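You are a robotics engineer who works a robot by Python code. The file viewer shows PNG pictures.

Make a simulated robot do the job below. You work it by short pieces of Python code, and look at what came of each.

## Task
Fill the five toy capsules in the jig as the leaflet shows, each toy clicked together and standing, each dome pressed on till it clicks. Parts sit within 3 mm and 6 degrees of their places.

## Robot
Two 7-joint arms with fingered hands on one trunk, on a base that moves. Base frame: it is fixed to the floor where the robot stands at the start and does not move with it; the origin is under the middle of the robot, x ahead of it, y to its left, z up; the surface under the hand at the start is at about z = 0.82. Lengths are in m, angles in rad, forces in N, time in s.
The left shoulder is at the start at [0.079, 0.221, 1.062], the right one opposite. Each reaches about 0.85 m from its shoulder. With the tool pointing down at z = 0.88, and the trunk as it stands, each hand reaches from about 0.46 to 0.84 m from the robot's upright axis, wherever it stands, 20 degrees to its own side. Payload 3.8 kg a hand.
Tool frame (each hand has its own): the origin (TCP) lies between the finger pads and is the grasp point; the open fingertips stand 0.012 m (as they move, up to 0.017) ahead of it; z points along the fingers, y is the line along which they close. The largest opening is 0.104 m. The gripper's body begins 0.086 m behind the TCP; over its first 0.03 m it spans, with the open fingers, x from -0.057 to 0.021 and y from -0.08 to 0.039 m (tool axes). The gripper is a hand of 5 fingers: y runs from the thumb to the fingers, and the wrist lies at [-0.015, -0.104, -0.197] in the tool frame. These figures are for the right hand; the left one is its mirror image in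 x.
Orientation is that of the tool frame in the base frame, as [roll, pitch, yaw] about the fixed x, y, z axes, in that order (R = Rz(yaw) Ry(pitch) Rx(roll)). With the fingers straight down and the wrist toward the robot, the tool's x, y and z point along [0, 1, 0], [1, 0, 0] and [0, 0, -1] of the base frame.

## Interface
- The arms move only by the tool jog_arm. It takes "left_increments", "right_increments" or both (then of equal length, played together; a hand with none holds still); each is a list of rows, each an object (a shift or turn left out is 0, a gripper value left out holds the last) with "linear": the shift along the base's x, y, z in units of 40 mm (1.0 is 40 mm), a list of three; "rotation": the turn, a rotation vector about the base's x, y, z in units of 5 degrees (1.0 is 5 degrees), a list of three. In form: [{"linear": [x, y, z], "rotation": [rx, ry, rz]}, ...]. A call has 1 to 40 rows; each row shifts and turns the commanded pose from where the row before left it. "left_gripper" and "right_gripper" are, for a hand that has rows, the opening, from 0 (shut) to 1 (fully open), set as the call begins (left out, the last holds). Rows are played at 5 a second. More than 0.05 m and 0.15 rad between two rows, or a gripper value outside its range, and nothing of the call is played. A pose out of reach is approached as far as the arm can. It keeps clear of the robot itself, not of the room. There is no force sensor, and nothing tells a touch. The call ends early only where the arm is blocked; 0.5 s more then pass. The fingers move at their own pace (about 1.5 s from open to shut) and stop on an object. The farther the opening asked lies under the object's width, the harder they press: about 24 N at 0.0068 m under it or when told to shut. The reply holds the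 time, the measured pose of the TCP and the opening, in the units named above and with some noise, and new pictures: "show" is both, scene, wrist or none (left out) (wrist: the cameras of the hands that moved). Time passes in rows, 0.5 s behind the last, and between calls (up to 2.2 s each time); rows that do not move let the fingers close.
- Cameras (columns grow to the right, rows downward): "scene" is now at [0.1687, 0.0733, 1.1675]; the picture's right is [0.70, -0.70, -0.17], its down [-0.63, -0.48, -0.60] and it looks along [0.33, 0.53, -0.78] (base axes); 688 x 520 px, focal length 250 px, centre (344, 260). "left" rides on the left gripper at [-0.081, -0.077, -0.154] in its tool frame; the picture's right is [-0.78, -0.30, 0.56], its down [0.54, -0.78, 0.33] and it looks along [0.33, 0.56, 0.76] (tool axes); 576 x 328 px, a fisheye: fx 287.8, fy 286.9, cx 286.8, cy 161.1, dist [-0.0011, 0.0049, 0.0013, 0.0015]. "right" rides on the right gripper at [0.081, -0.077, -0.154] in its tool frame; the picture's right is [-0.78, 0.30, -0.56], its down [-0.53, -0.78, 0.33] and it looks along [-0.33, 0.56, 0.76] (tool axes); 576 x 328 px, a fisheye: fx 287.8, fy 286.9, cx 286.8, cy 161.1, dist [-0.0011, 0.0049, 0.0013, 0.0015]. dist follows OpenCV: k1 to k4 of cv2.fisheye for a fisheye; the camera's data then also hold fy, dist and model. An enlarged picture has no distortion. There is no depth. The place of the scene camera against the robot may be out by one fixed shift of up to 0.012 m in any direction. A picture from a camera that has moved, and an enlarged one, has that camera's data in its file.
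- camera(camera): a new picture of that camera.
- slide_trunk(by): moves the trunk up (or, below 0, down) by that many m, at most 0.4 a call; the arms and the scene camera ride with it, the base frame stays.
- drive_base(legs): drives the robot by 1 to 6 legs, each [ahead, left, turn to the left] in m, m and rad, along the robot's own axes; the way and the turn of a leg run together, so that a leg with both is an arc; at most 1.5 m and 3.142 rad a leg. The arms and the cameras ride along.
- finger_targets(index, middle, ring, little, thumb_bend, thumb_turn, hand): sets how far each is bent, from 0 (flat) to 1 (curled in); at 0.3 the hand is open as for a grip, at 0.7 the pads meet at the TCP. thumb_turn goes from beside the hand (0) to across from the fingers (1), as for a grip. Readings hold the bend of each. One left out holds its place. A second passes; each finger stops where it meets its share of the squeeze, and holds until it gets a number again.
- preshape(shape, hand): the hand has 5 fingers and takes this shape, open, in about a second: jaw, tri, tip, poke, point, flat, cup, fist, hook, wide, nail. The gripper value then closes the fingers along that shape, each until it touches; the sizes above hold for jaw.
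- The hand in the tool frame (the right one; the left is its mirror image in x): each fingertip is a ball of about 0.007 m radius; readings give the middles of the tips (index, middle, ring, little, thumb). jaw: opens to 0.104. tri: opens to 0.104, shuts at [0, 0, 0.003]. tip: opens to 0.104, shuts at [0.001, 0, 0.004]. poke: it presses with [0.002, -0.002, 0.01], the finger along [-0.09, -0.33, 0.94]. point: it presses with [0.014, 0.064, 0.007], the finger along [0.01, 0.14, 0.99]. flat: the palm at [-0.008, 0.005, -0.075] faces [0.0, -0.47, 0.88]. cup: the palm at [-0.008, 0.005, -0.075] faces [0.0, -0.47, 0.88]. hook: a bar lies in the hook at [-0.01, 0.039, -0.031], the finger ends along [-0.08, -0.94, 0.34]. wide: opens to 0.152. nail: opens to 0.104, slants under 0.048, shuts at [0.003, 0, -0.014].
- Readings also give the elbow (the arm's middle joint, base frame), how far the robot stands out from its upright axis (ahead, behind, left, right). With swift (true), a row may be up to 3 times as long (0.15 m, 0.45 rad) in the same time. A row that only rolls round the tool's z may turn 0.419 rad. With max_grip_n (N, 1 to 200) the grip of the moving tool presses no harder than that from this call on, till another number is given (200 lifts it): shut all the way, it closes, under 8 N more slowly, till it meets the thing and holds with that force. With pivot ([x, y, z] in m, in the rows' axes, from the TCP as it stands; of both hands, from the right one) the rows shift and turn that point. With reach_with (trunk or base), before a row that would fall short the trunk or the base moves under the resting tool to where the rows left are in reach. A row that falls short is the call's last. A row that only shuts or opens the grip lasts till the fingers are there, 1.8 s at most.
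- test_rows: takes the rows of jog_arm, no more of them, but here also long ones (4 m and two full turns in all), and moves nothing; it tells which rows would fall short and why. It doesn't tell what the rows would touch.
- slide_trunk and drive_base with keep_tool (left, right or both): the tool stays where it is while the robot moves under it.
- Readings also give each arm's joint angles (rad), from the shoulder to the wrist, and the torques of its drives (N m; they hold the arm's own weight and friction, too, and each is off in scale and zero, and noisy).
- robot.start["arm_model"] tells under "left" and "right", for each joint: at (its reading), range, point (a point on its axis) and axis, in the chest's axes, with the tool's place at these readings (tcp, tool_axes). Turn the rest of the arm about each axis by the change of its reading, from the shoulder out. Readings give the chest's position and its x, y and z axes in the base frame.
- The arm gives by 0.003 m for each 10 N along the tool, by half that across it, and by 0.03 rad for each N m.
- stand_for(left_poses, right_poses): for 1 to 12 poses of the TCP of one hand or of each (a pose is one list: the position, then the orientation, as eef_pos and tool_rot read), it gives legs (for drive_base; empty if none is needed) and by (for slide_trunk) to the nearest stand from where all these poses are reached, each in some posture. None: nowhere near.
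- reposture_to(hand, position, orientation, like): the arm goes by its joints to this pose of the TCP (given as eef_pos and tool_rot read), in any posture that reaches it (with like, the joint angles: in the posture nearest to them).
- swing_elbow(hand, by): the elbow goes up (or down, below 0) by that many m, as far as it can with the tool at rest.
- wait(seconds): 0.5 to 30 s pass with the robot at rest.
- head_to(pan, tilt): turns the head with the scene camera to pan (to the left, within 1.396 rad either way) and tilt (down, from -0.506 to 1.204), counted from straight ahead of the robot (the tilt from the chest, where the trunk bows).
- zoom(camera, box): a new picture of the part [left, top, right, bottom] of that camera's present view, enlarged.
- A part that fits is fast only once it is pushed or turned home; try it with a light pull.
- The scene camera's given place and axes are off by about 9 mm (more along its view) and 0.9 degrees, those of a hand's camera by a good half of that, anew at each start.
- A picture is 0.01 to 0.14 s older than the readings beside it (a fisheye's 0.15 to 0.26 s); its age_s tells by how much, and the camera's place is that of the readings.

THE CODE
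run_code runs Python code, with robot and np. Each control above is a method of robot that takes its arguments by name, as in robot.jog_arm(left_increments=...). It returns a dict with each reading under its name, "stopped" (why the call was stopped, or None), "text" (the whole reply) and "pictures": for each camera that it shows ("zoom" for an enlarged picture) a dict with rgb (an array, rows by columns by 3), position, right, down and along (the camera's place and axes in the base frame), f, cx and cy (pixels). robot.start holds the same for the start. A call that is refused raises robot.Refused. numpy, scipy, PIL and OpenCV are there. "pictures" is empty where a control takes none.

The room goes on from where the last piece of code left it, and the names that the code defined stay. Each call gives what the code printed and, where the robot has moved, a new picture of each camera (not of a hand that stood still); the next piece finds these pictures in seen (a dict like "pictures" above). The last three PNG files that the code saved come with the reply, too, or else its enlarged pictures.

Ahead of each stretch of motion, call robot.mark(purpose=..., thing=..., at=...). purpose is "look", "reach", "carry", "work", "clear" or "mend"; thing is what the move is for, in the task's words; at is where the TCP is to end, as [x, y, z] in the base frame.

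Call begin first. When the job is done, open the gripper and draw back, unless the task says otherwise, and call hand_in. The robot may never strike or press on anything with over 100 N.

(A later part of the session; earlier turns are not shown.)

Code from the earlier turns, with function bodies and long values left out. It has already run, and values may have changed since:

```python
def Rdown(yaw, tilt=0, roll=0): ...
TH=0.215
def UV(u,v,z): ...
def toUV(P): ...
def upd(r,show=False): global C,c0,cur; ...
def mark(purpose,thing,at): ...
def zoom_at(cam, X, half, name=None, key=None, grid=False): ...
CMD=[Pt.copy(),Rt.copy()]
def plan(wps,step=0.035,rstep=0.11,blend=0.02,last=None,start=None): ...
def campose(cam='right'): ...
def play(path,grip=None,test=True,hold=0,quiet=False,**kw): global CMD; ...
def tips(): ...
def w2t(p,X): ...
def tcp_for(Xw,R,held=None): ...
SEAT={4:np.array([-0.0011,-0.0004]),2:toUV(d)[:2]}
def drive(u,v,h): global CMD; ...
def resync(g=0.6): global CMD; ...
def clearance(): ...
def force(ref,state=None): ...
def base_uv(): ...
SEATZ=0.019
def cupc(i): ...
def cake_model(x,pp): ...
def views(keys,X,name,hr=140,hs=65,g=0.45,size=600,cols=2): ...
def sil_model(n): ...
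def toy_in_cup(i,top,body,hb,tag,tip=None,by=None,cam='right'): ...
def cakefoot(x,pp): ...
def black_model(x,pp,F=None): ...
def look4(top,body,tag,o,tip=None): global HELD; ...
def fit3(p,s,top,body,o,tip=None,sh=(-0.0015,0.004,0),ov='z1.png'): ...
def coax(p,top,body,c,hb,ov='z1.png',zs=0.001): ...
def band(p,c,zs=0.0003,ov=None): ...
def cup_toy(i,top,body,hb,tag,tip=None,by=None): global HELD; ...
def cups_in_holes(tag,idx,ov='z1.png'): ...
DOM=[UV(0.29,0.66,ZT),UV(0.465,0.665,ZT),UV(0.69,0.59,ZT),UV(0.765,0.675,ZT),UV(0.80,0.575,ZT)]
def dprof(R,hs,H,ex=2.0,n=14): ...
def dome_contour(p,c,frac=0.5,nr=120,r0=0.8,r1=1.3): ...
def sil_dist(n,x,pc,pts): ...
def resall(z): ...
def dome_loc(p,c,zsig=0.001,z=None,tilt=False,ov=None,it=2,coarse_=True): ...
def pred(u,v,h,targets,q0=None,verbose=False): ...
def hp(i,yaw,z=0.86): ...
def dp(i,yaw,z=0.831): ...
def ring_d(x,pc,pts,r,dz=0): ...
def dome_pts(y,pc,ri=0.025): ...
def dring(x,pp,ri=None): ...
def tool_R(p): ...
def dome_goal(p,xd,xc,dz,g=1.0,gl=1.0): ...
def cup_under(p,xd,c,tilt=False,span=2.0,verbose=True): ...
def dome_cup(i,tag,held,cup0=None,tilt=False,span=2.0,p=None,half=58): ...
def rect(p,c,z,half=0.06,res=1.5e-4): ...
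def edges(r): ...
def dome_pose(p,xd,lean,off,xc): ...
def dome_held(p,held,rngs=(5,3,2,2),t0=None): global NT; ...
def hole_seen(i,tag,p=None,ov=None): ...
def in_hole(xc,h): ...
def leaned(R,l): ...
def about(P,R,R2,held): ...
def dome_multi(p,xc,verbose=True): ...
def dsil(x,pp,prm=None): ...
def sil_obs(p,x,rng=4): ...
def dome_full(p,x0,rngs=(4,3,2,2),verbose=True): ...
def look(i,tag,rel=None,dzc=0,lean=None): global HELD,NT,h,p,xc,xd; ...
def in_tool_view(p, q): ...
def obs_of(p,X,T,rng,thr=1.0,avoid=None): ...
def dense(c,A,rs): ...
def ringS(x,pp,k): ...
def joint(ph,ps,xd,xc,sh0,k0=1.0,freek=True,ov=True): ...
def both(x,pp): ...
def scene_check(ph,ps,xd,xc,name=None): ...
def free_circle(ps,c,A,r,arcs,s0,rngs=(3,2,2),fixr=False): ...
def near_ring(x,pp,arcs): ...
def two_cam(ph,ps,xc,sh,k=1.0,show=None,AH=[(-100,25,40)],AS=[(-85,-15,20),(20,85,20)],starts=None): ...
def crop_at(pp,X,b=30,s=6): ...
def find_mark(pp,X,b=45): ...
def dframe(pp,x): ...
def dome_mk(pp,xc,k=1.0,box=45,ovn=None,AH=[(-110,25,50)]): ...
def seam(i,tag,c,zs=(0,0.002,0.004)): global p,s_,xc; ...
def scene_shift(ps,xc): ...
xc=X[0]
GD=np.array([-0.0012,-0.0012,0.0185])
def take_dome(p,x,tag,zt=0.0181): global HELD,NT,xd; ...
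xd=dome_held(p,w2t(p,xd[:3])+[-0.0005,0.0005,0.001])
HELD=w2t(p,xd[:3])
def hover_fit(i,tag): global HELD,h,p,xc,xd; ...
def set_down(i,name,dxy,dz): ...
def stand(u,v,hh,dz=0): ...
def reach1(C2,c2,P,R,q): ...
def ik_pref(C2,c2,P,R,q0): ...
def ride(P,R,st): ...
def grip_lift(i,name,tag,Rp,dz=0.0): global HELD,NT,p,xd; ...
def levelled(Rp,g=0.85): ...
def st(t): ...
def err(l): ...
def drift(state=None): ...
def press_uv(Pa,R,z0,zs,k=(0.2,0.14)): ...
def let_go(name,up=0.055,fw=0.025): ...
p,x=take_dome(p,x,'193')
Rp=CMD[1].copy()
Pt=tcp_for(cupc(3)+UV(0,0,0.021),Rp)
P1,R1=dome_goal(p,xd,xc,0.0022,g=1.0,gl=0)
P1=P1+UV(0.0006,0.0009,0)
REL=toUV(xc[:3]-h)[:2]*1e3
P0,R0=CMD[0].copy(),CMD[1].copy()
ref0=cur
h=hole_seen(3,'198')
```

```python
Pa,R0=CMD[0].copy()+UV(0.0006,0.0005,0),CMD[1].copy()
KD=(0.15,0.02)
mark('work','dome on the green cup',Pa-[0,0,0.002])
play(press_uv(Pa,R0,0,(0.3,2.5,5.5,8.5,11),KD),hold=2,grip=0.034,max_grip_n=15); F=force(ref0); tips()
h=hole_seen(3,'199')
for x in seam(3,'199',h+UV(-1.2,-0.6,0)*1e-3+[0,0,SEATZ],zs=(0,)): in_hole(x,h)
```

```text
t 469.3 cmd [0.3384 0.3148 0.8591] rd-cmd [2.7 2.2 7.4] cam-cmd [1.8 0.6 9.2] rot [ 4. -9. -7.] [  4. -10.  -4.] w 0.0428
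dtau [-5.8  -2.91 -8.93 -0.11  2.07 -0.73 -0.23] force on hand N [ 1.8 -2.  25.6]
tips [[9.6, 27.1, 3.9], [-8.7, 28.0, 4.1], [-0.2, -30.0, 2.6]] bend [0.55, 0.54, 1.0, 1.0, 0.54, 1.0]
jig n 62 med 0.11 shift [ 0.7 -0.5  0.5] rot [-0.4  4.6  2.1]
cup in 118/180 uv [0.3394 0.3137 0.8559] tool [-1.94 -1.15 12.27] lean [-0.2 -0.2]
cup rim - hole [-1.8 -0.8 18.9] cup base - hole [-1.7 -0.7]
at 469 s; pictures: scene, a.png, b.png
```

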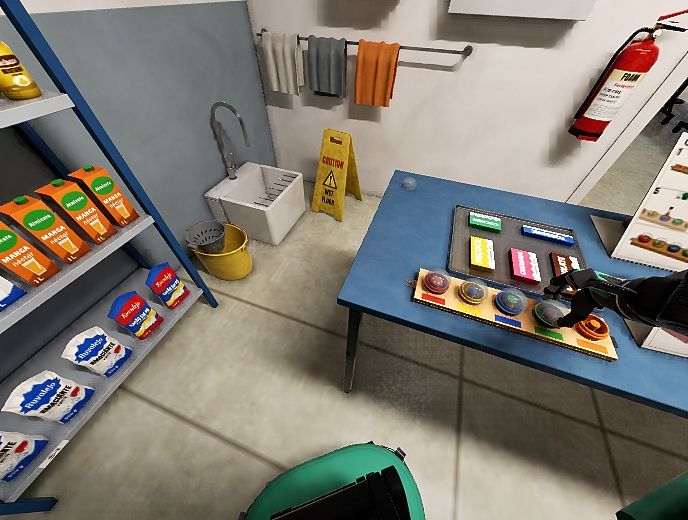

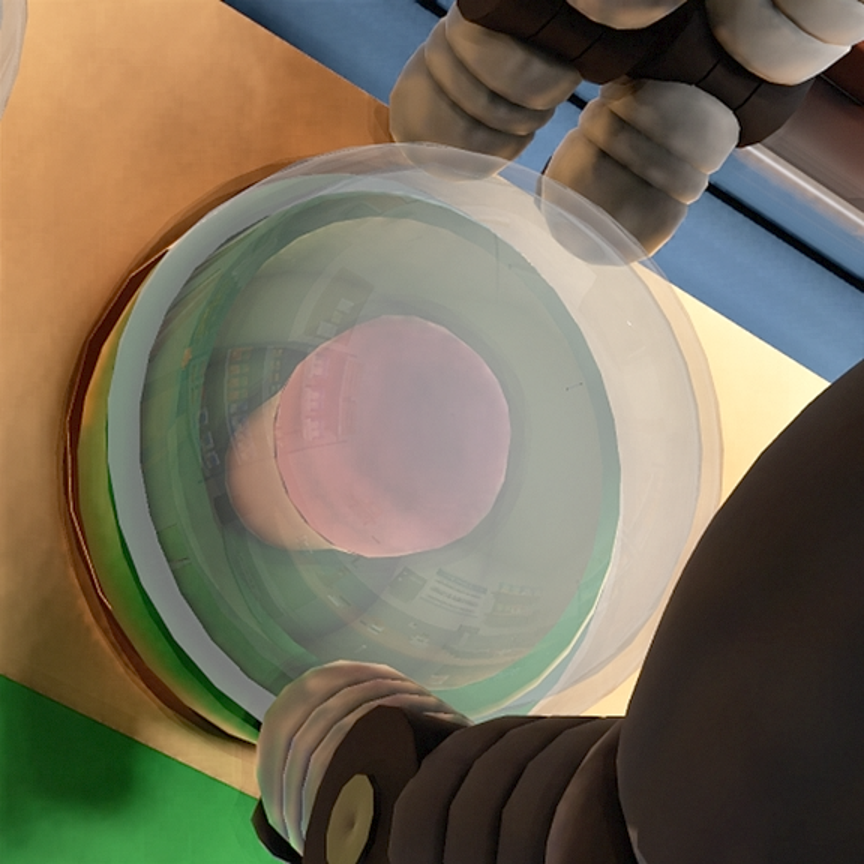

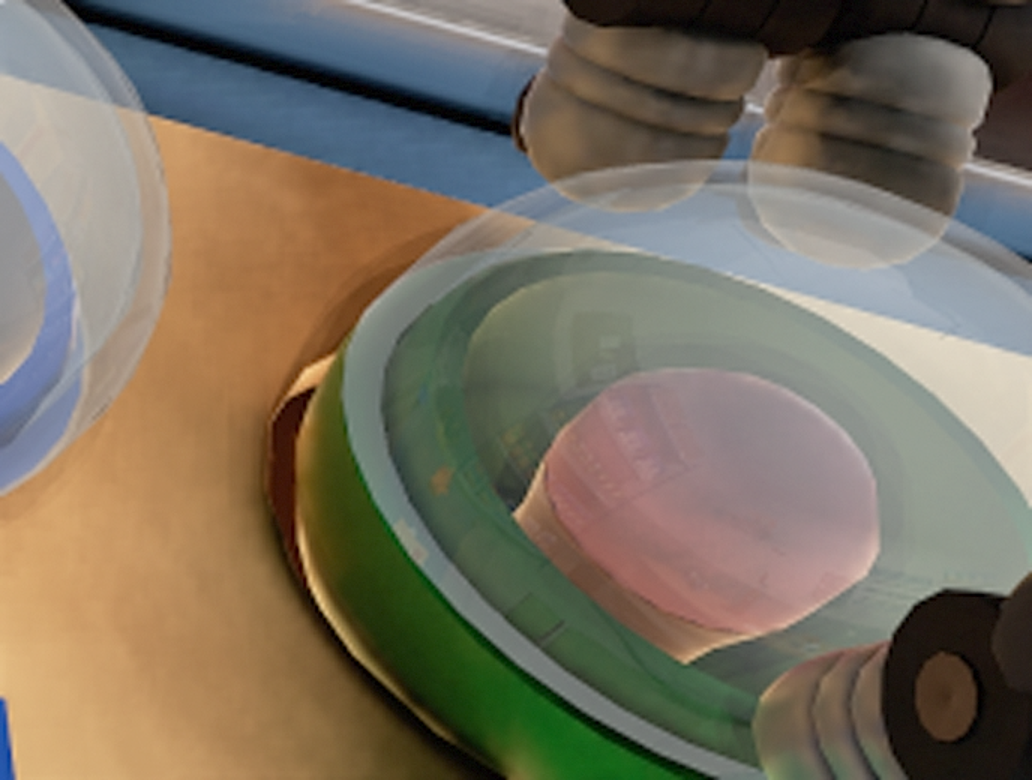

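```python
mark('work','dome on the green cup (pull test)',Pa+[0,0,0.0035])
path=[(Pa+UV(du,dv,dz)*1e-3,R0) for du,dv,dz in ((-1.0,-0.1,-7),(-0.3,0,-2.5),(0.5,0.2,1),(1.2,0.4,3.3))]
play(path,hold=2,grip=0.040,max_grip_n=7); force(ref0); tips()
h=hole_seen(3,'200')
for x in seam(3,'200',h+UV(-0.5,0,0)*1e-3+[0,0,SEATZ],zs=(0,0.003)): in_hole(x,h)
```

```text
t 470.6 cmd [0.3412 0.3154 0.8734] rd-cmd [0.2 1.1 0.7] cam-cmd [-0.2  0.   1.3] rot [ 6. -3. -5.] [ 3. -3. -5.] w 0.0429
dtau [ 0.64 -0.09 -0.03 -0.3  -0.01 -0.06 -0.01] force on hand N [-0.6  0.2  0.5]
tips [[9.6, 27.1, 3.9], [-8.7, 28.0, 4.1], [-0.7, -32.1, 2.5]] bend [0.54, 0.54, 1.0, 1.0, 0.52, 1.0]
jig n 63 med 0.12 shift [-0.2 -0.6  0.6] rot [-0.1  4.6  0.8]
cup in 71/180 uv [0.3409 0.3134 0.8573] tool [-2.42 -0.56 17.32] lean [ 0.3 -2.8]
cup in 127/180 uv [0.3398 0.3143 0.861 ] tool [-1.4  -1.56 13.56] lean [-1.2 -1. ]
cup rim - hole [ 0.6 -1.  20.2] cup base - hole [0.4 0.3]
cup rim - hole [-0.5 -0.  23.9] cup base - hole [0.  0.4]
at 471 s; pictures: scene, right, a.png, b.png
```

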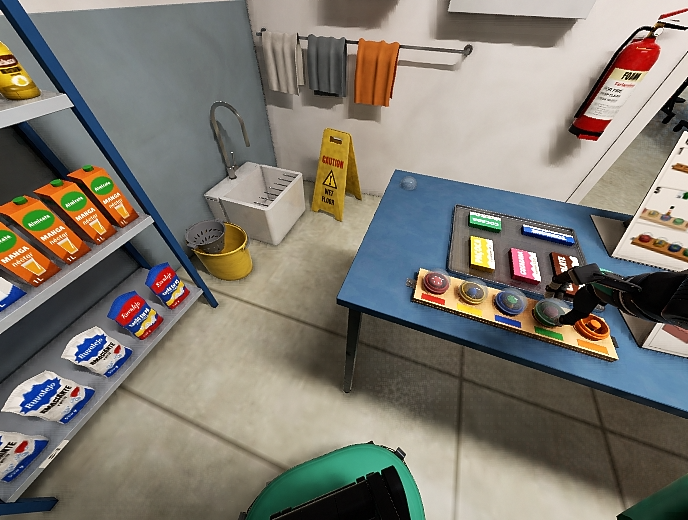

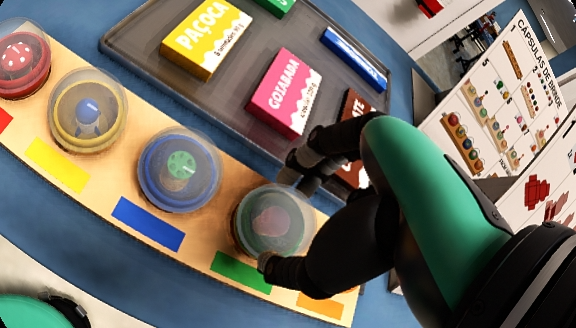

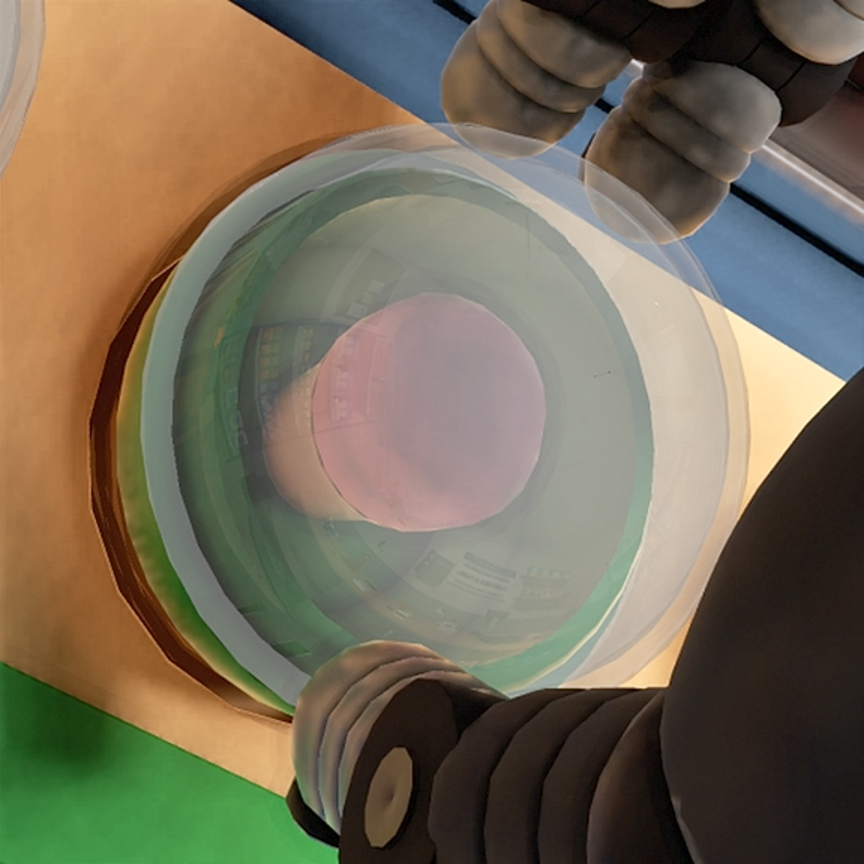

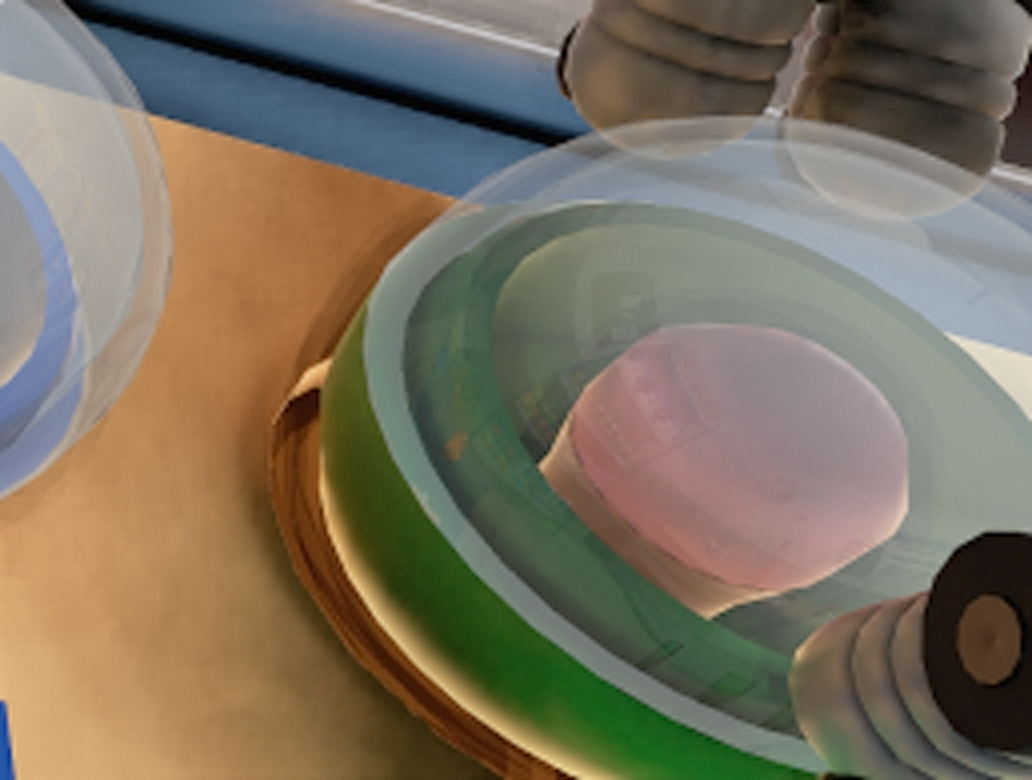

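```python
set_down(3,'green',(-0.1,0.0),5.7)
h=hole_seen(3,'201')
for x in seam(3,'201',h+UV(0,0,0)*1e-3+[0,0,SEATZ],zs=(0,)): in_hole(x,h)
```

```text
t 471.7 cmd [0.3411 0.3154 0.8677] rd-cmd [ 1.  -0.2  1.5] cam-cmd [ 0.7 -0.2  1. ] rot [ 7. -5. -7.] [ 4. -5. -4.] w 0.0435
dtau [-1.35  0.08 -0.54  0.29  0.36 -0.16 -0.11] force on hand N [2.5 0.5 0.6]
jig n 64 med 0.12 shift [ 1.3 -0.5  0.1] rot [-0.1  3.2  2.5]
cup in 127/180 uv [0.3404 0.3138 0.8557] tool [-1.68 -1.73 12.99] lean [-0.6 -0.5]
cup rim - hole [-1.4 -0.6 19. ] cup base - hole [-1.1 -0.4]
at 472 s; pictures: scene, right, a.png, b.png
```

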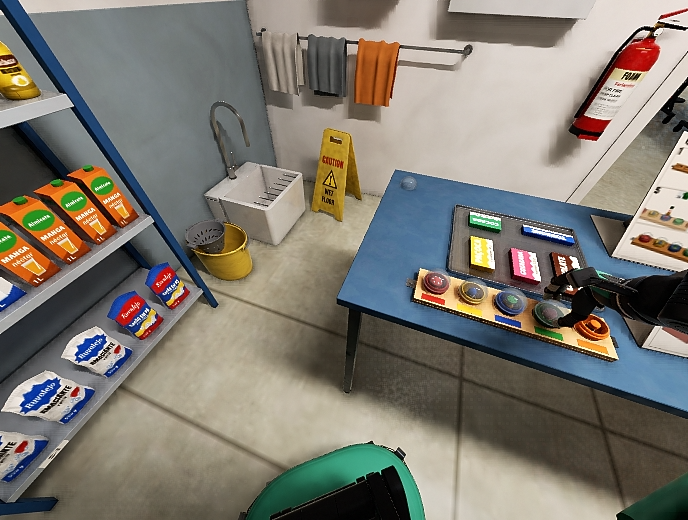

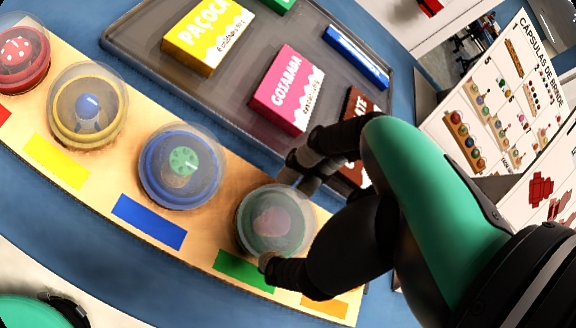

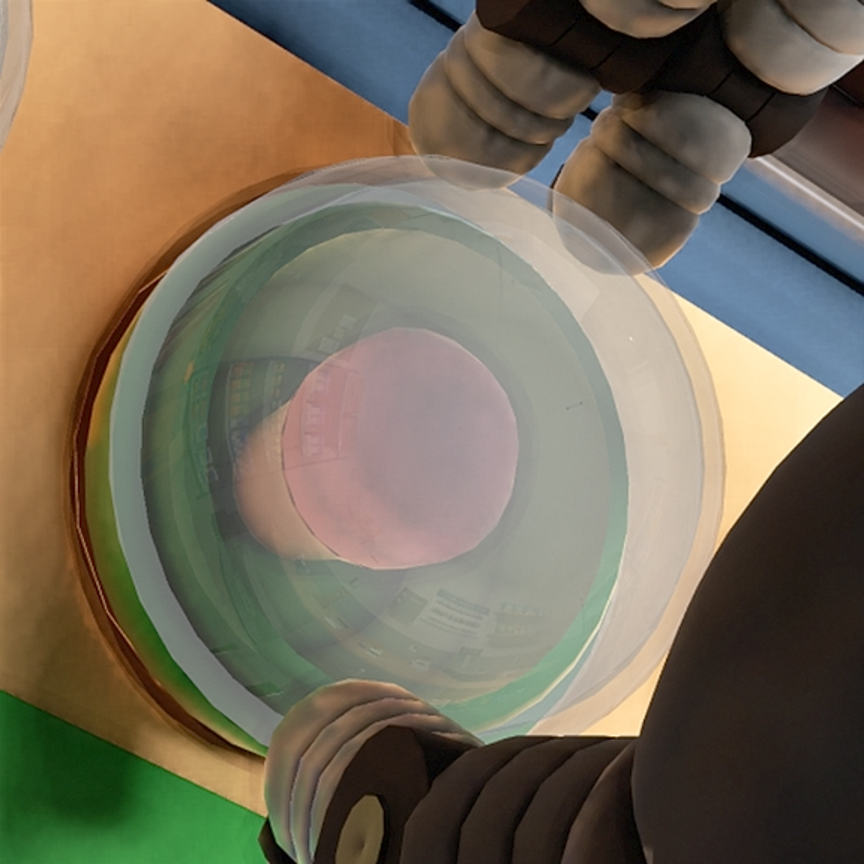

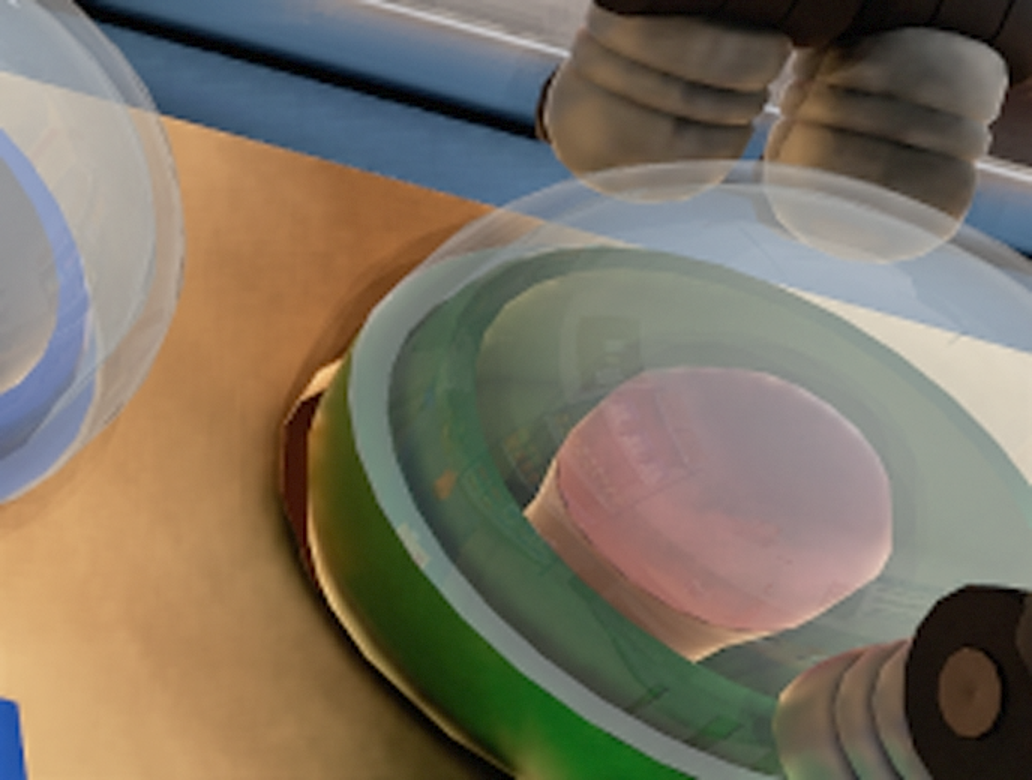

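```python
SEAT[3]=np.array([-0.0011,-0.0004])
let_go('green')
Rg=Rdown(TH+0.35); Ph=DOM[3]-Rg@GD+UV(0.0,-0.001,0); Ph[2]=0.873
mark('reach','dome for the orange cup',np.r_[Ph[:2],0.839])
drive(-0.025,0.57,0.655); resync(1.0); clearance()
play(plan([(Ph+UV(-0.04,-0.05,0.025),Rg),(Ph,Rg)],step=0.035),hold=2)
p=zoom_at('right',DOM[3]+[0,0,0.01],75,None,'r202'); x=dome_loc(p,DOM[3],0.002,ov='z1.png'); print(cur['right_joint angles'])
```

```text
t 475.0 cmd [0.3661 0.3154 0.9227] rd-cmd [-0.3  1.2 -0.1] cam-cmd [0.6 0.9 0.4] rot [ 3. -4. -6.] [ 4. -6. -8.] w 0.0697
base uv [-0.0334  0.5738] head 0.659 tcp [0.5225 0.3304 0.924 ]
t 477.2 z 0.924 chest [-0.1533, 0.5514, 1.1943] elbow [0.1744 0.1366 1.2491]
elbow [0.1724 0.1358 1.2486] wrist [0.4178 0.3141 1.1203] axis-to-leaflet [np.float64(0.178), np.float64(0.373)]
t 480.6 cmd [0.7636 0.6747 0.873 ] rd-cmd [-1.3  0.3 -0.3] cam-cmd [ 0.3 -1.3 -0.2] rot [ 8. -1. -9.] [ 6. -1. -9.] w 0.0697
dome uv [0.7625 0.6721 0.8202] n 90 in1 90 tool [-1.  -2.  52.6]
[1.381, 0.771, -1.419, 0.911, 1.079, -0.836, 0.621]
at 481 s; pictures: scene, right, left, z1.png
```

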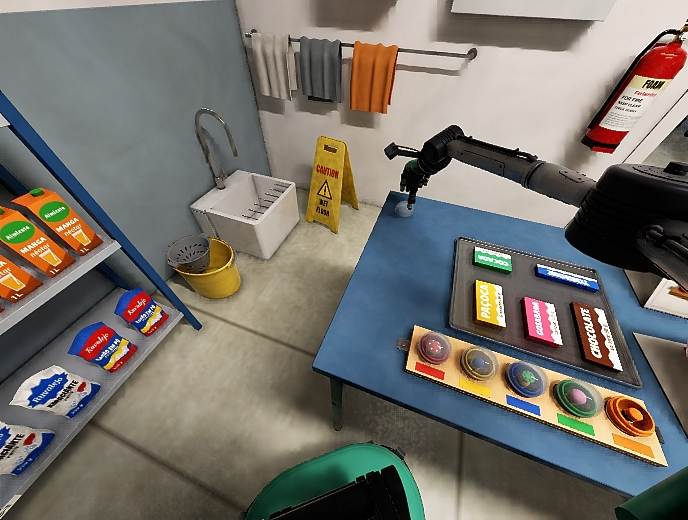

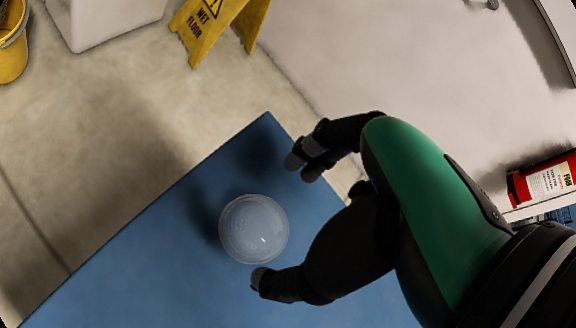

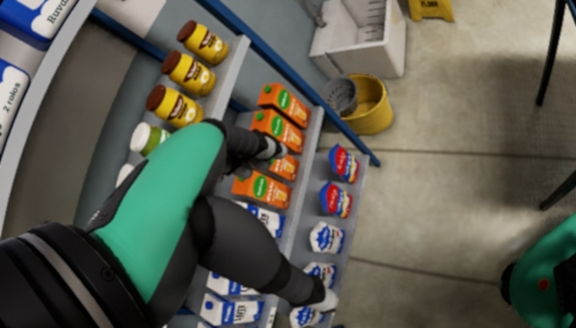

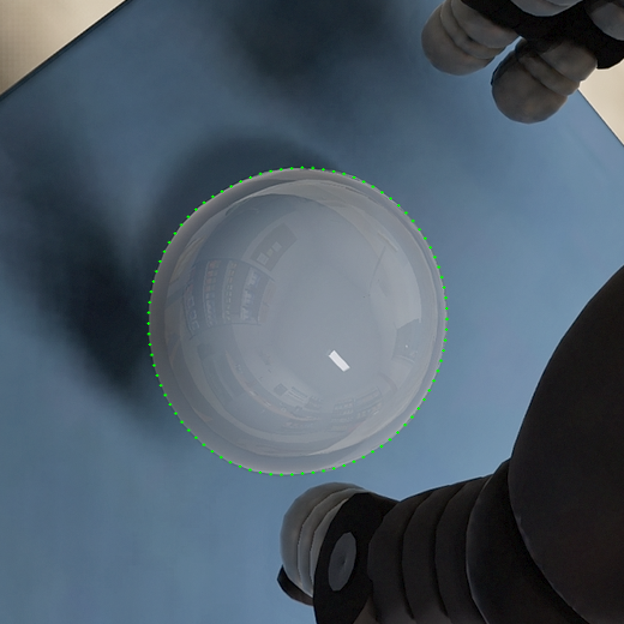

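```python
p,x=take_dome(p,x,'203',zt=0.0175)
```

```text
t 482.2 cmd [0.762  0.6745 0.8379] rd-cmd [-0.5  0.9  0.7] cam-cmd [ 0.  -0.   0.2] rot [11.  0. -7.] [ 9. -2. -8.] w 0.0632
dome uv [0.7615 0.6738 0.8196] n 90 in1 83 tool [-0.6 -0.8 18.5]
at 482 s; pictures: scene, right, 2104_zoom.png
```

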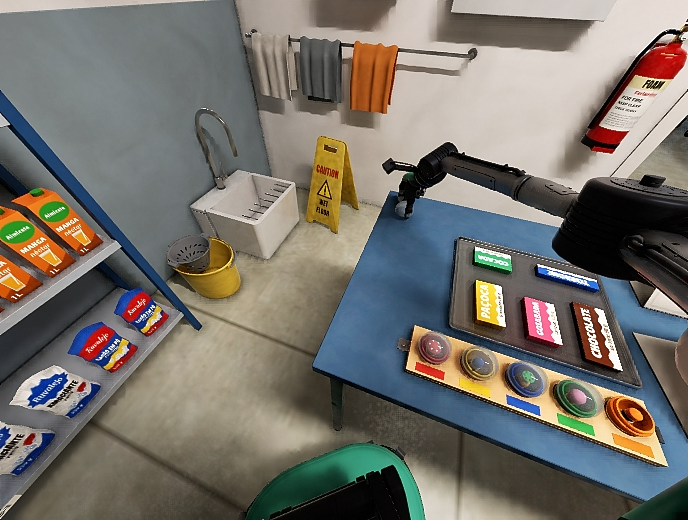

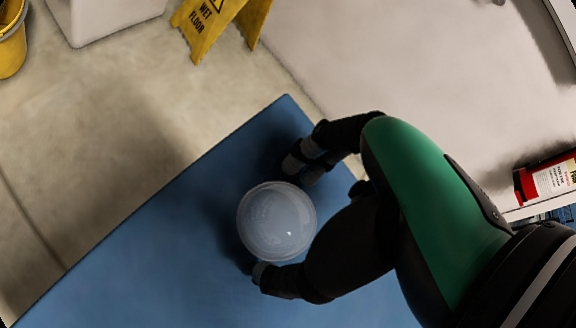

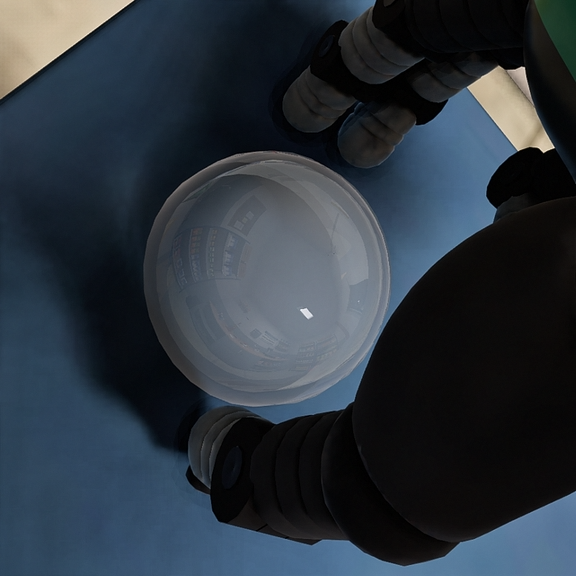

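```python
Rp=Rdown(TH-0.05)
grip_lift(4,'orange','204',Rp,dz=0.0006)
```

```text
t 483.6 cmd [0.762  0.6745 0.8373] rd-cmd [-0.8  0.2  0.5] cam-cmd [-0.5 -0.7 -0.4] rot [ 9. -2. -8.] [  8.  -1. -10.] w 0.0473
tips [[9.1, 30.8, 4.3], [-7.7, 31.6, 4.2], [-0.2, -30.5, 2.4]] bend [0.51, 0.51, 1.0, 1.0, 0.52, 1.0]
t 484.6 cmd [0.762  0.6745 0.8493] rd-cmd [ 1.3  0.7 -0.9] cam-cmd [ 0.2  0.5 -1.9] rot [ 9. -2. -8.] [  8.  -2. -10.] w 0.0468
tips [[9.1, 30.8, 4.3], [-7.7, 31.6, 4.2], [-0.2, -30.5, 2.4]] bend [0.51, 0.51, 1.0, 1.0, 0.52, 1.0]
dome in 213/240 uv [0.7634 0.6749 0.8303] tool [-0.62  1.02 17.13] lean uv deg [0.6 1.4]
at 485 s; pictures: scene, right, z1.png
```

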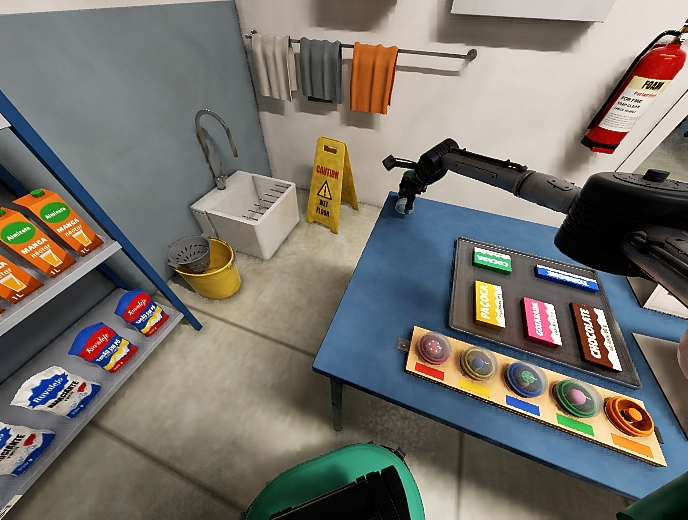

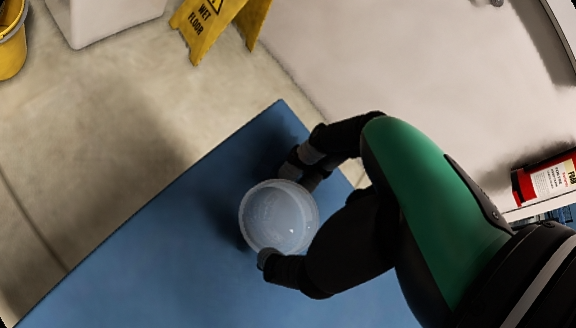

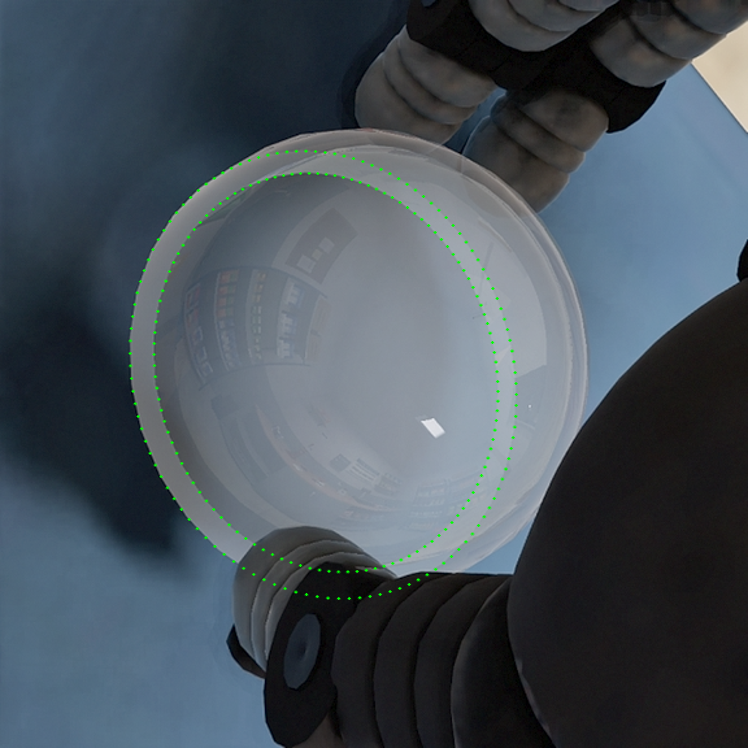

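```python
Rm=levelled(Rdown(TH+0.08)); P0=CMD[0].copy(); Pm=UV(0.605,0.41,0.908)
pred(*base_uv(),0.659,[(Pm,Rm)],verbose=True)
pred(-0.19,0.52,0.55,[(UV(0.43,0.29,0.908),Rdown(TH-0.03)),hp(4,-0.03,0.895),hp(4,-0.03,0.866)],verbose=True)
play(plan([(P0+UV(-0.01,-0.015,0.04),CMD[1]),(Pm,Rm)],step=0.032),hold=1); tips()
P,R=campose(); q=zoom_at('right',P+R@HELD+[0,0,0.01],62,None,'r205'); a=dome_held(q,HELD)
assert abs(w2t(q,a[:3])[2]-HELD[2])<0.0012
drive(-0.19,0.52,0.55); resync(1.0); tips(); clearance()
```

```text
[0.605 0.41  0.908] q [ 1.26  1.85 -1.5   2.04  0.9  -0.82  1.13] e 0.0002 elbow [0.275 0.166 1.212] leaf 0.169
[0.43  0.29  0.908] q [ 1.28  1.82 -1.49  2.02  0.92 -0.87  1.1 ] e 0.0002 elbow [0.08  0.084 1.208] leaf 0.197
[0.34  0.24  0.895] q [ 1.23  2.14 -1.63  2.27  0.81 -0.7   1.16] e 0.0000 elbow [-0.007  0.065  1.244] leaf 0.204
[0.34  0.24  0.866] q [ 1.25  2.09 -1.72  2.23  0.68 -0.67  1.25] e 0.0002 elbow [0.006 0.065 1.234] leaf 0.223
t 488.3 cmd [0.605 0.41  0.908] rd-cmd [ 1.8  2.7 -1. ] cam-cmd [ 1.6  2.8 -0.7] rot [ 4. -2. -6.] [ 3. -2. -6.] w 0.0461
tips [[9.1, 30.8, 4.3], [-7.7, 31.6, 4.2], [-0.2, -30.5, 2.4]] bend [0.51, 0.51, 1.0, 1.0, 0.52, 1.0]
dome in 215/240 uv [0.608  0.4123 0.8899] tool [-1.02  0.95 17.44] lean uv deg [-0.1  0.3]
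base uv [-0.1912  0.5164] head 0.548 tcp [0.4268 0.2873 0.9077]
t 490.4 z 0.9077 chest [-0.2939, 0.4638, 1.1908] elbow [0.0739 0.08   1.2122]
tips [[9.1, 30.8, 4.3], [-7.7, 31.6, 4.2], [-0.2, -30.5, 2.4]] bend [0.51, 0.51, 1.0, 1.0, 0.53, 1.0]
elbow [0.0738 0.078  1.2108] wrist [0.3169 0.2708 1.1005] axis-to-leaflet [np.float64(0.196), np.float64(0.425)]
at 490 s; pictures: scene, right, left, 2121_zoom.png
```

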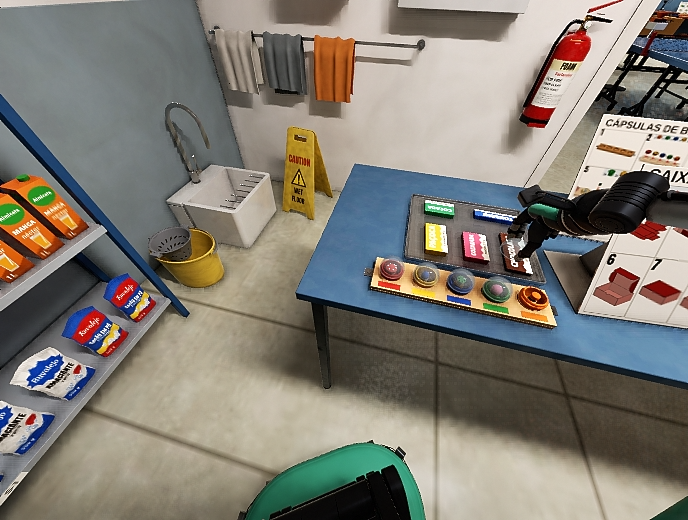

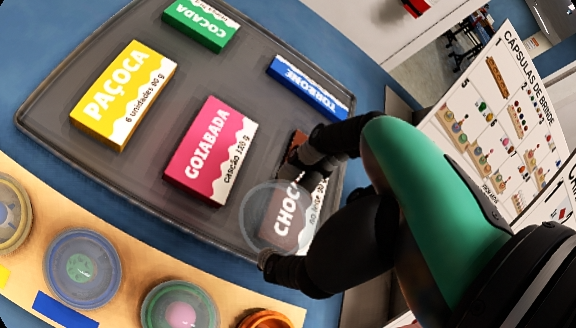

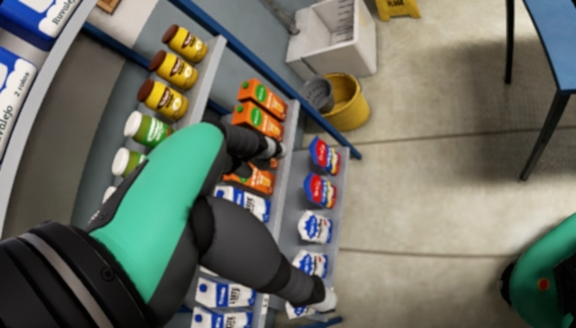

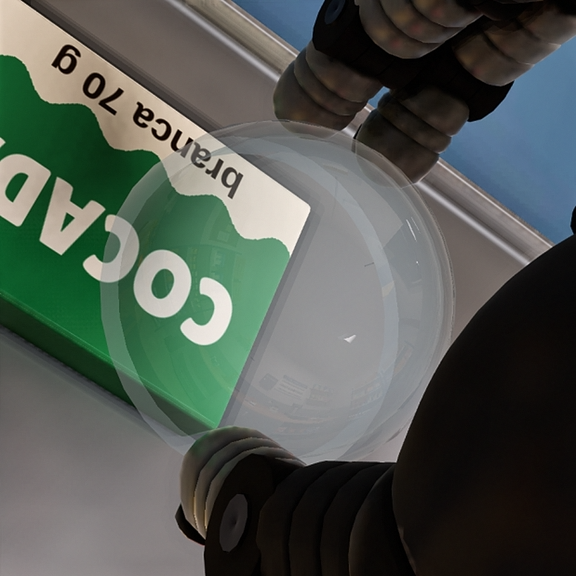

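```python
HELD=w2t(q,a[:3]); Rp=CMD[1].copy(); Pt=tcp_for(cupc(4)+UV(-0.001,0,0.021),Rp)
play(plan([(Pt+UV(0.04,0.008,0.006),Rp),(Pt,Rp)],step=0.025),hold=2); print(cur['right_joint angles'])
hover_fit(4,'206')
```

```text
t 492.2 cmd [0.3397 0.2386 0.8939] rd-cmd [0.3 0.3 2.1] cam-cmd [-0.3 -1.6  2.2] rot [ 5. -6. -6.] [ 5. -5. -4.] w 0.0461
[1.194, 2.149, -1.639, 2.276, 0.723, -0.644, 1.257]
dome in 209/240 uv [0.3407 0.2363 0.8789] tool [-1.12  0.84 17.28] lean uv deg [-0.2  0.4]
score 0.84 in 140/180 uv [0.3427 0.2377 0.8557] tool [-0.2  2.2 40.5] tilt deg [ 0.1 -0.1]
cup in 130/180 uv [0.3427 0.2377 0.8557] tool [-0.19  2.23 40.52] lean [-0.1 -0.1]
dome - cup uv mm [-2.06 -1.44 23.16]
jig n 89 med 0.21 shift [ 0.8 -0.1  0.7] rot [-0.6  9.3  2.4]
cup rim - hole [ 1.5 -2.1 18.6] cup base - hole [ 1.5 -2. ]
at 492 s; pictures: scene, right, z1.png
```

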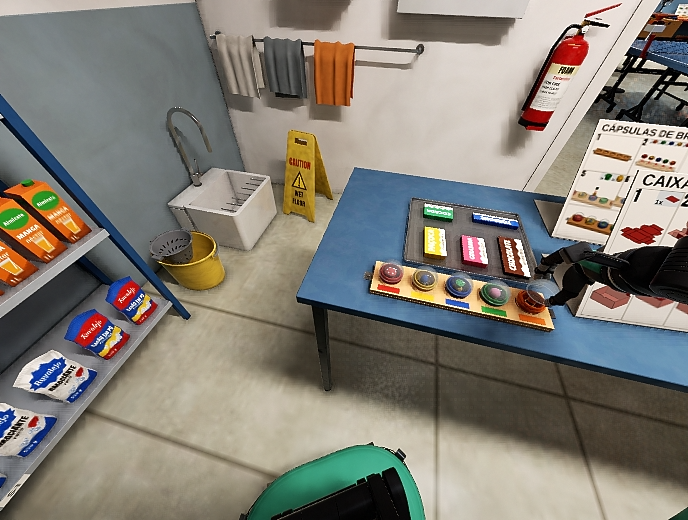

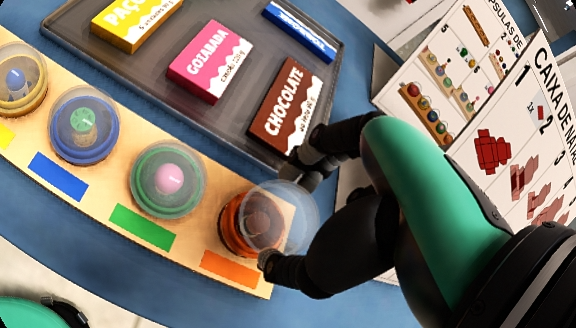

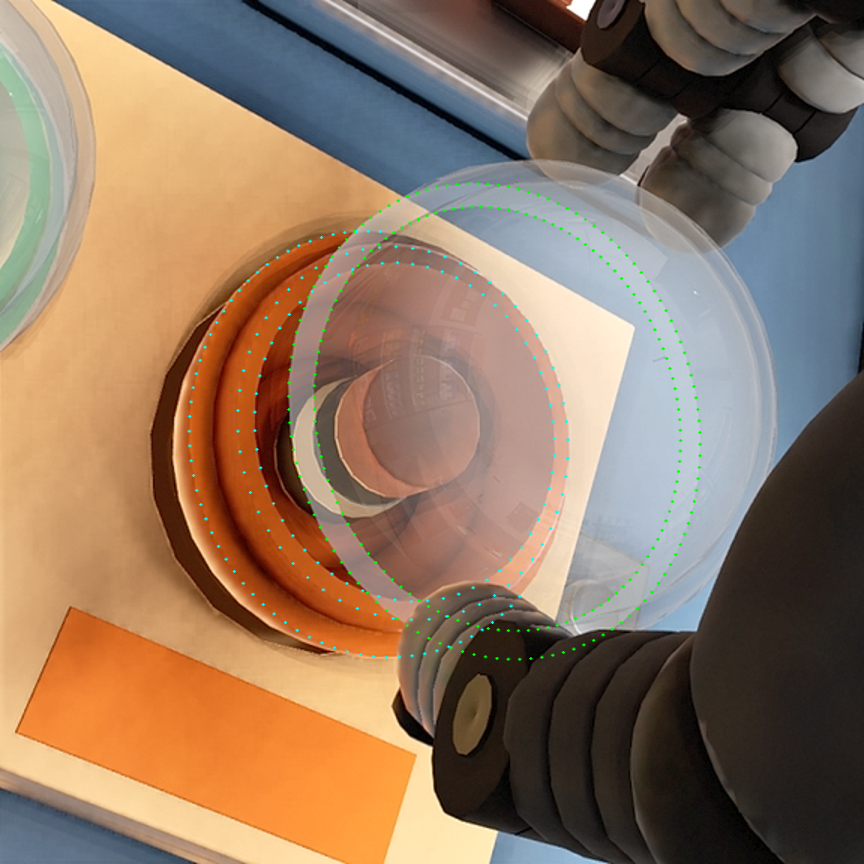

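```python
P1,R1=dome_goal(p,xd,xc,0.0024,g=1.0,gl=0); P1=P1+UV(-0.0002,0.0005,0)
play(plan([(P1+[0,0,0.008],R1),(P1,R1)],step=0.008),hold=2)
REL=toUV(xc[:3]-h)[:2]*1e3
look(4,'207')
```

```text
t 493.6 cmd [0.3415 0.2406 0.8732] rd-cmd [-0.1 -1.6 -1.7] cam-cmd [ 0.5 -2.5 -0.5] rot [ 6. -5. -5.] [ 4. -4. -7.] w 0.0461
jig n 58 med 0.27 shift [ 1.5 -0.5  0.1] rot [ 0.3  0.7 -1.1]
dome in 204/240 uv [0.3433 0.2374 0.8554] tool [-1.09  0.84 17.31] lean uv deg [-0.1  0.3]
cup in 132/180 uv [0.3433 0.2375 0.8555] tool [-1.    0.82 17.18] lean [-0.  -0.1]
dome - cup uv mm [ 0.02 -0.09 -0.13]
cup rim - hole [ 1.4 -1.9 18.9] cup base - hole [ 1.4 -1.9]
at 494 s; pictures: scene, right, z1.png
```

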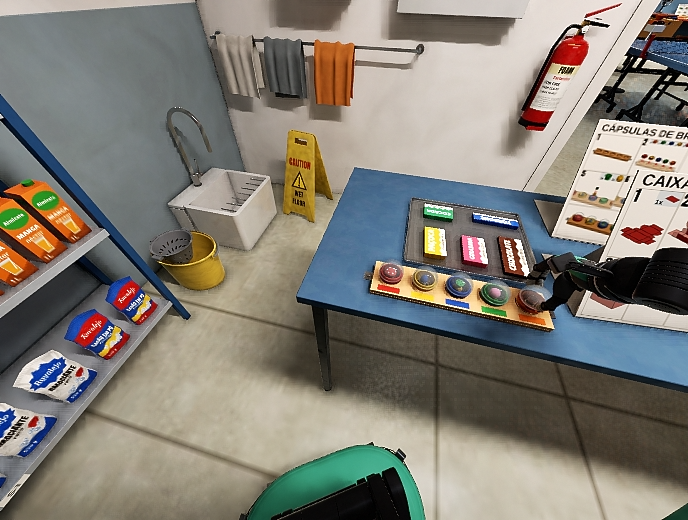

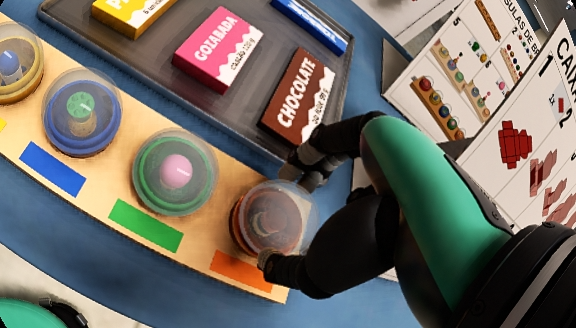

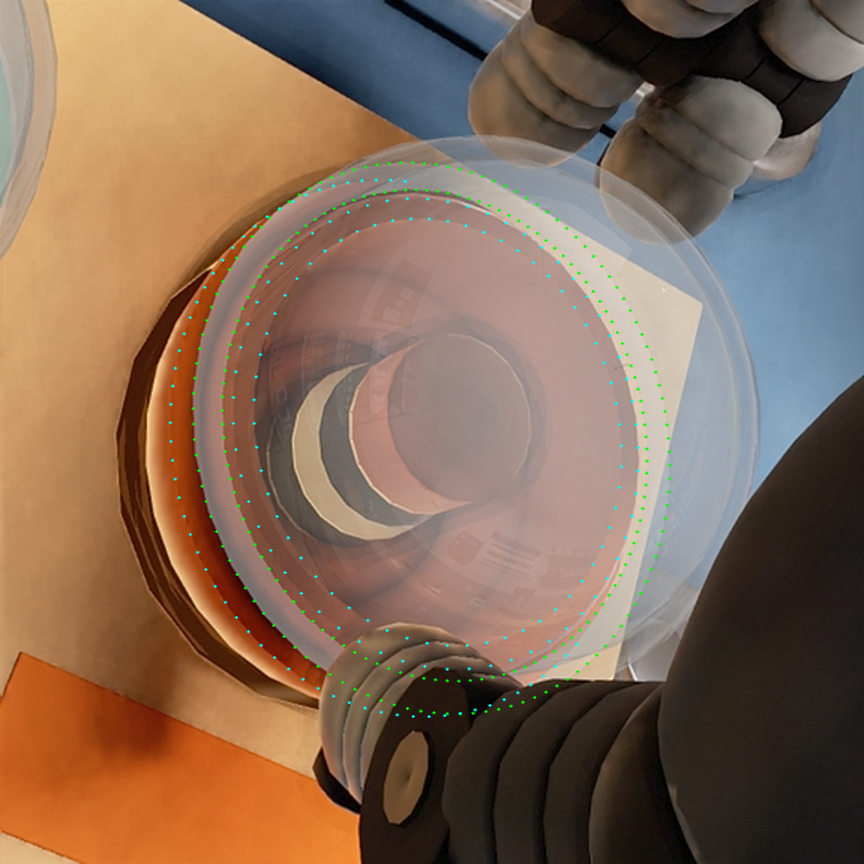

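```python
P0,R0=CMD[0].copy(),CMD[1].copy(); ref0=cur
play([(P0+UV(du,dv,-z)*1e-3,R0) for du,dv,z in ((0,0.1,1.5),(-0.1,0.3,3.0),(-0.6,1.0,3.8),(-1.0,1.6,4.2))],hold=2); force(ref0)
h=hole_seen(4,'208')
for x in seam(4,'208',h+UV(0.5,-0.7,0)*1e-3+[0,0,SEATZ],zs=(0,)): in_hole(x,h)
```

```text
t 494.9 cmd [0.3405 0.2422 0.869 ] rd-cmd [0.4 0.4 0.1] cam-cmd [ 0.6 -1.5 -0.3] rot [ 6. -5. -5.] [ 6. -7. -7.] w 0.0461
dtau [-0.27 -0.48 -0.33 -0.1   0.01  0.01 -0.01] force on hand N [-0.7 -0.2  1.8]
jig n 54 med 0.21 shift [ 1.2 -0.4 -0.3] rot [ 0.6  0.4 -1.2]
cup in 128/180 uv [0.3427 0.2392 0.855 ] tool [-1.79  1.19 13.62] lean [-0.2 -0.1]
cup rim - hole [ 1.1 -0.4 18.8] cup base - hole [ 1.2 -0.4]
at 495 s; pictures: scene, right, a.png, b.png
```

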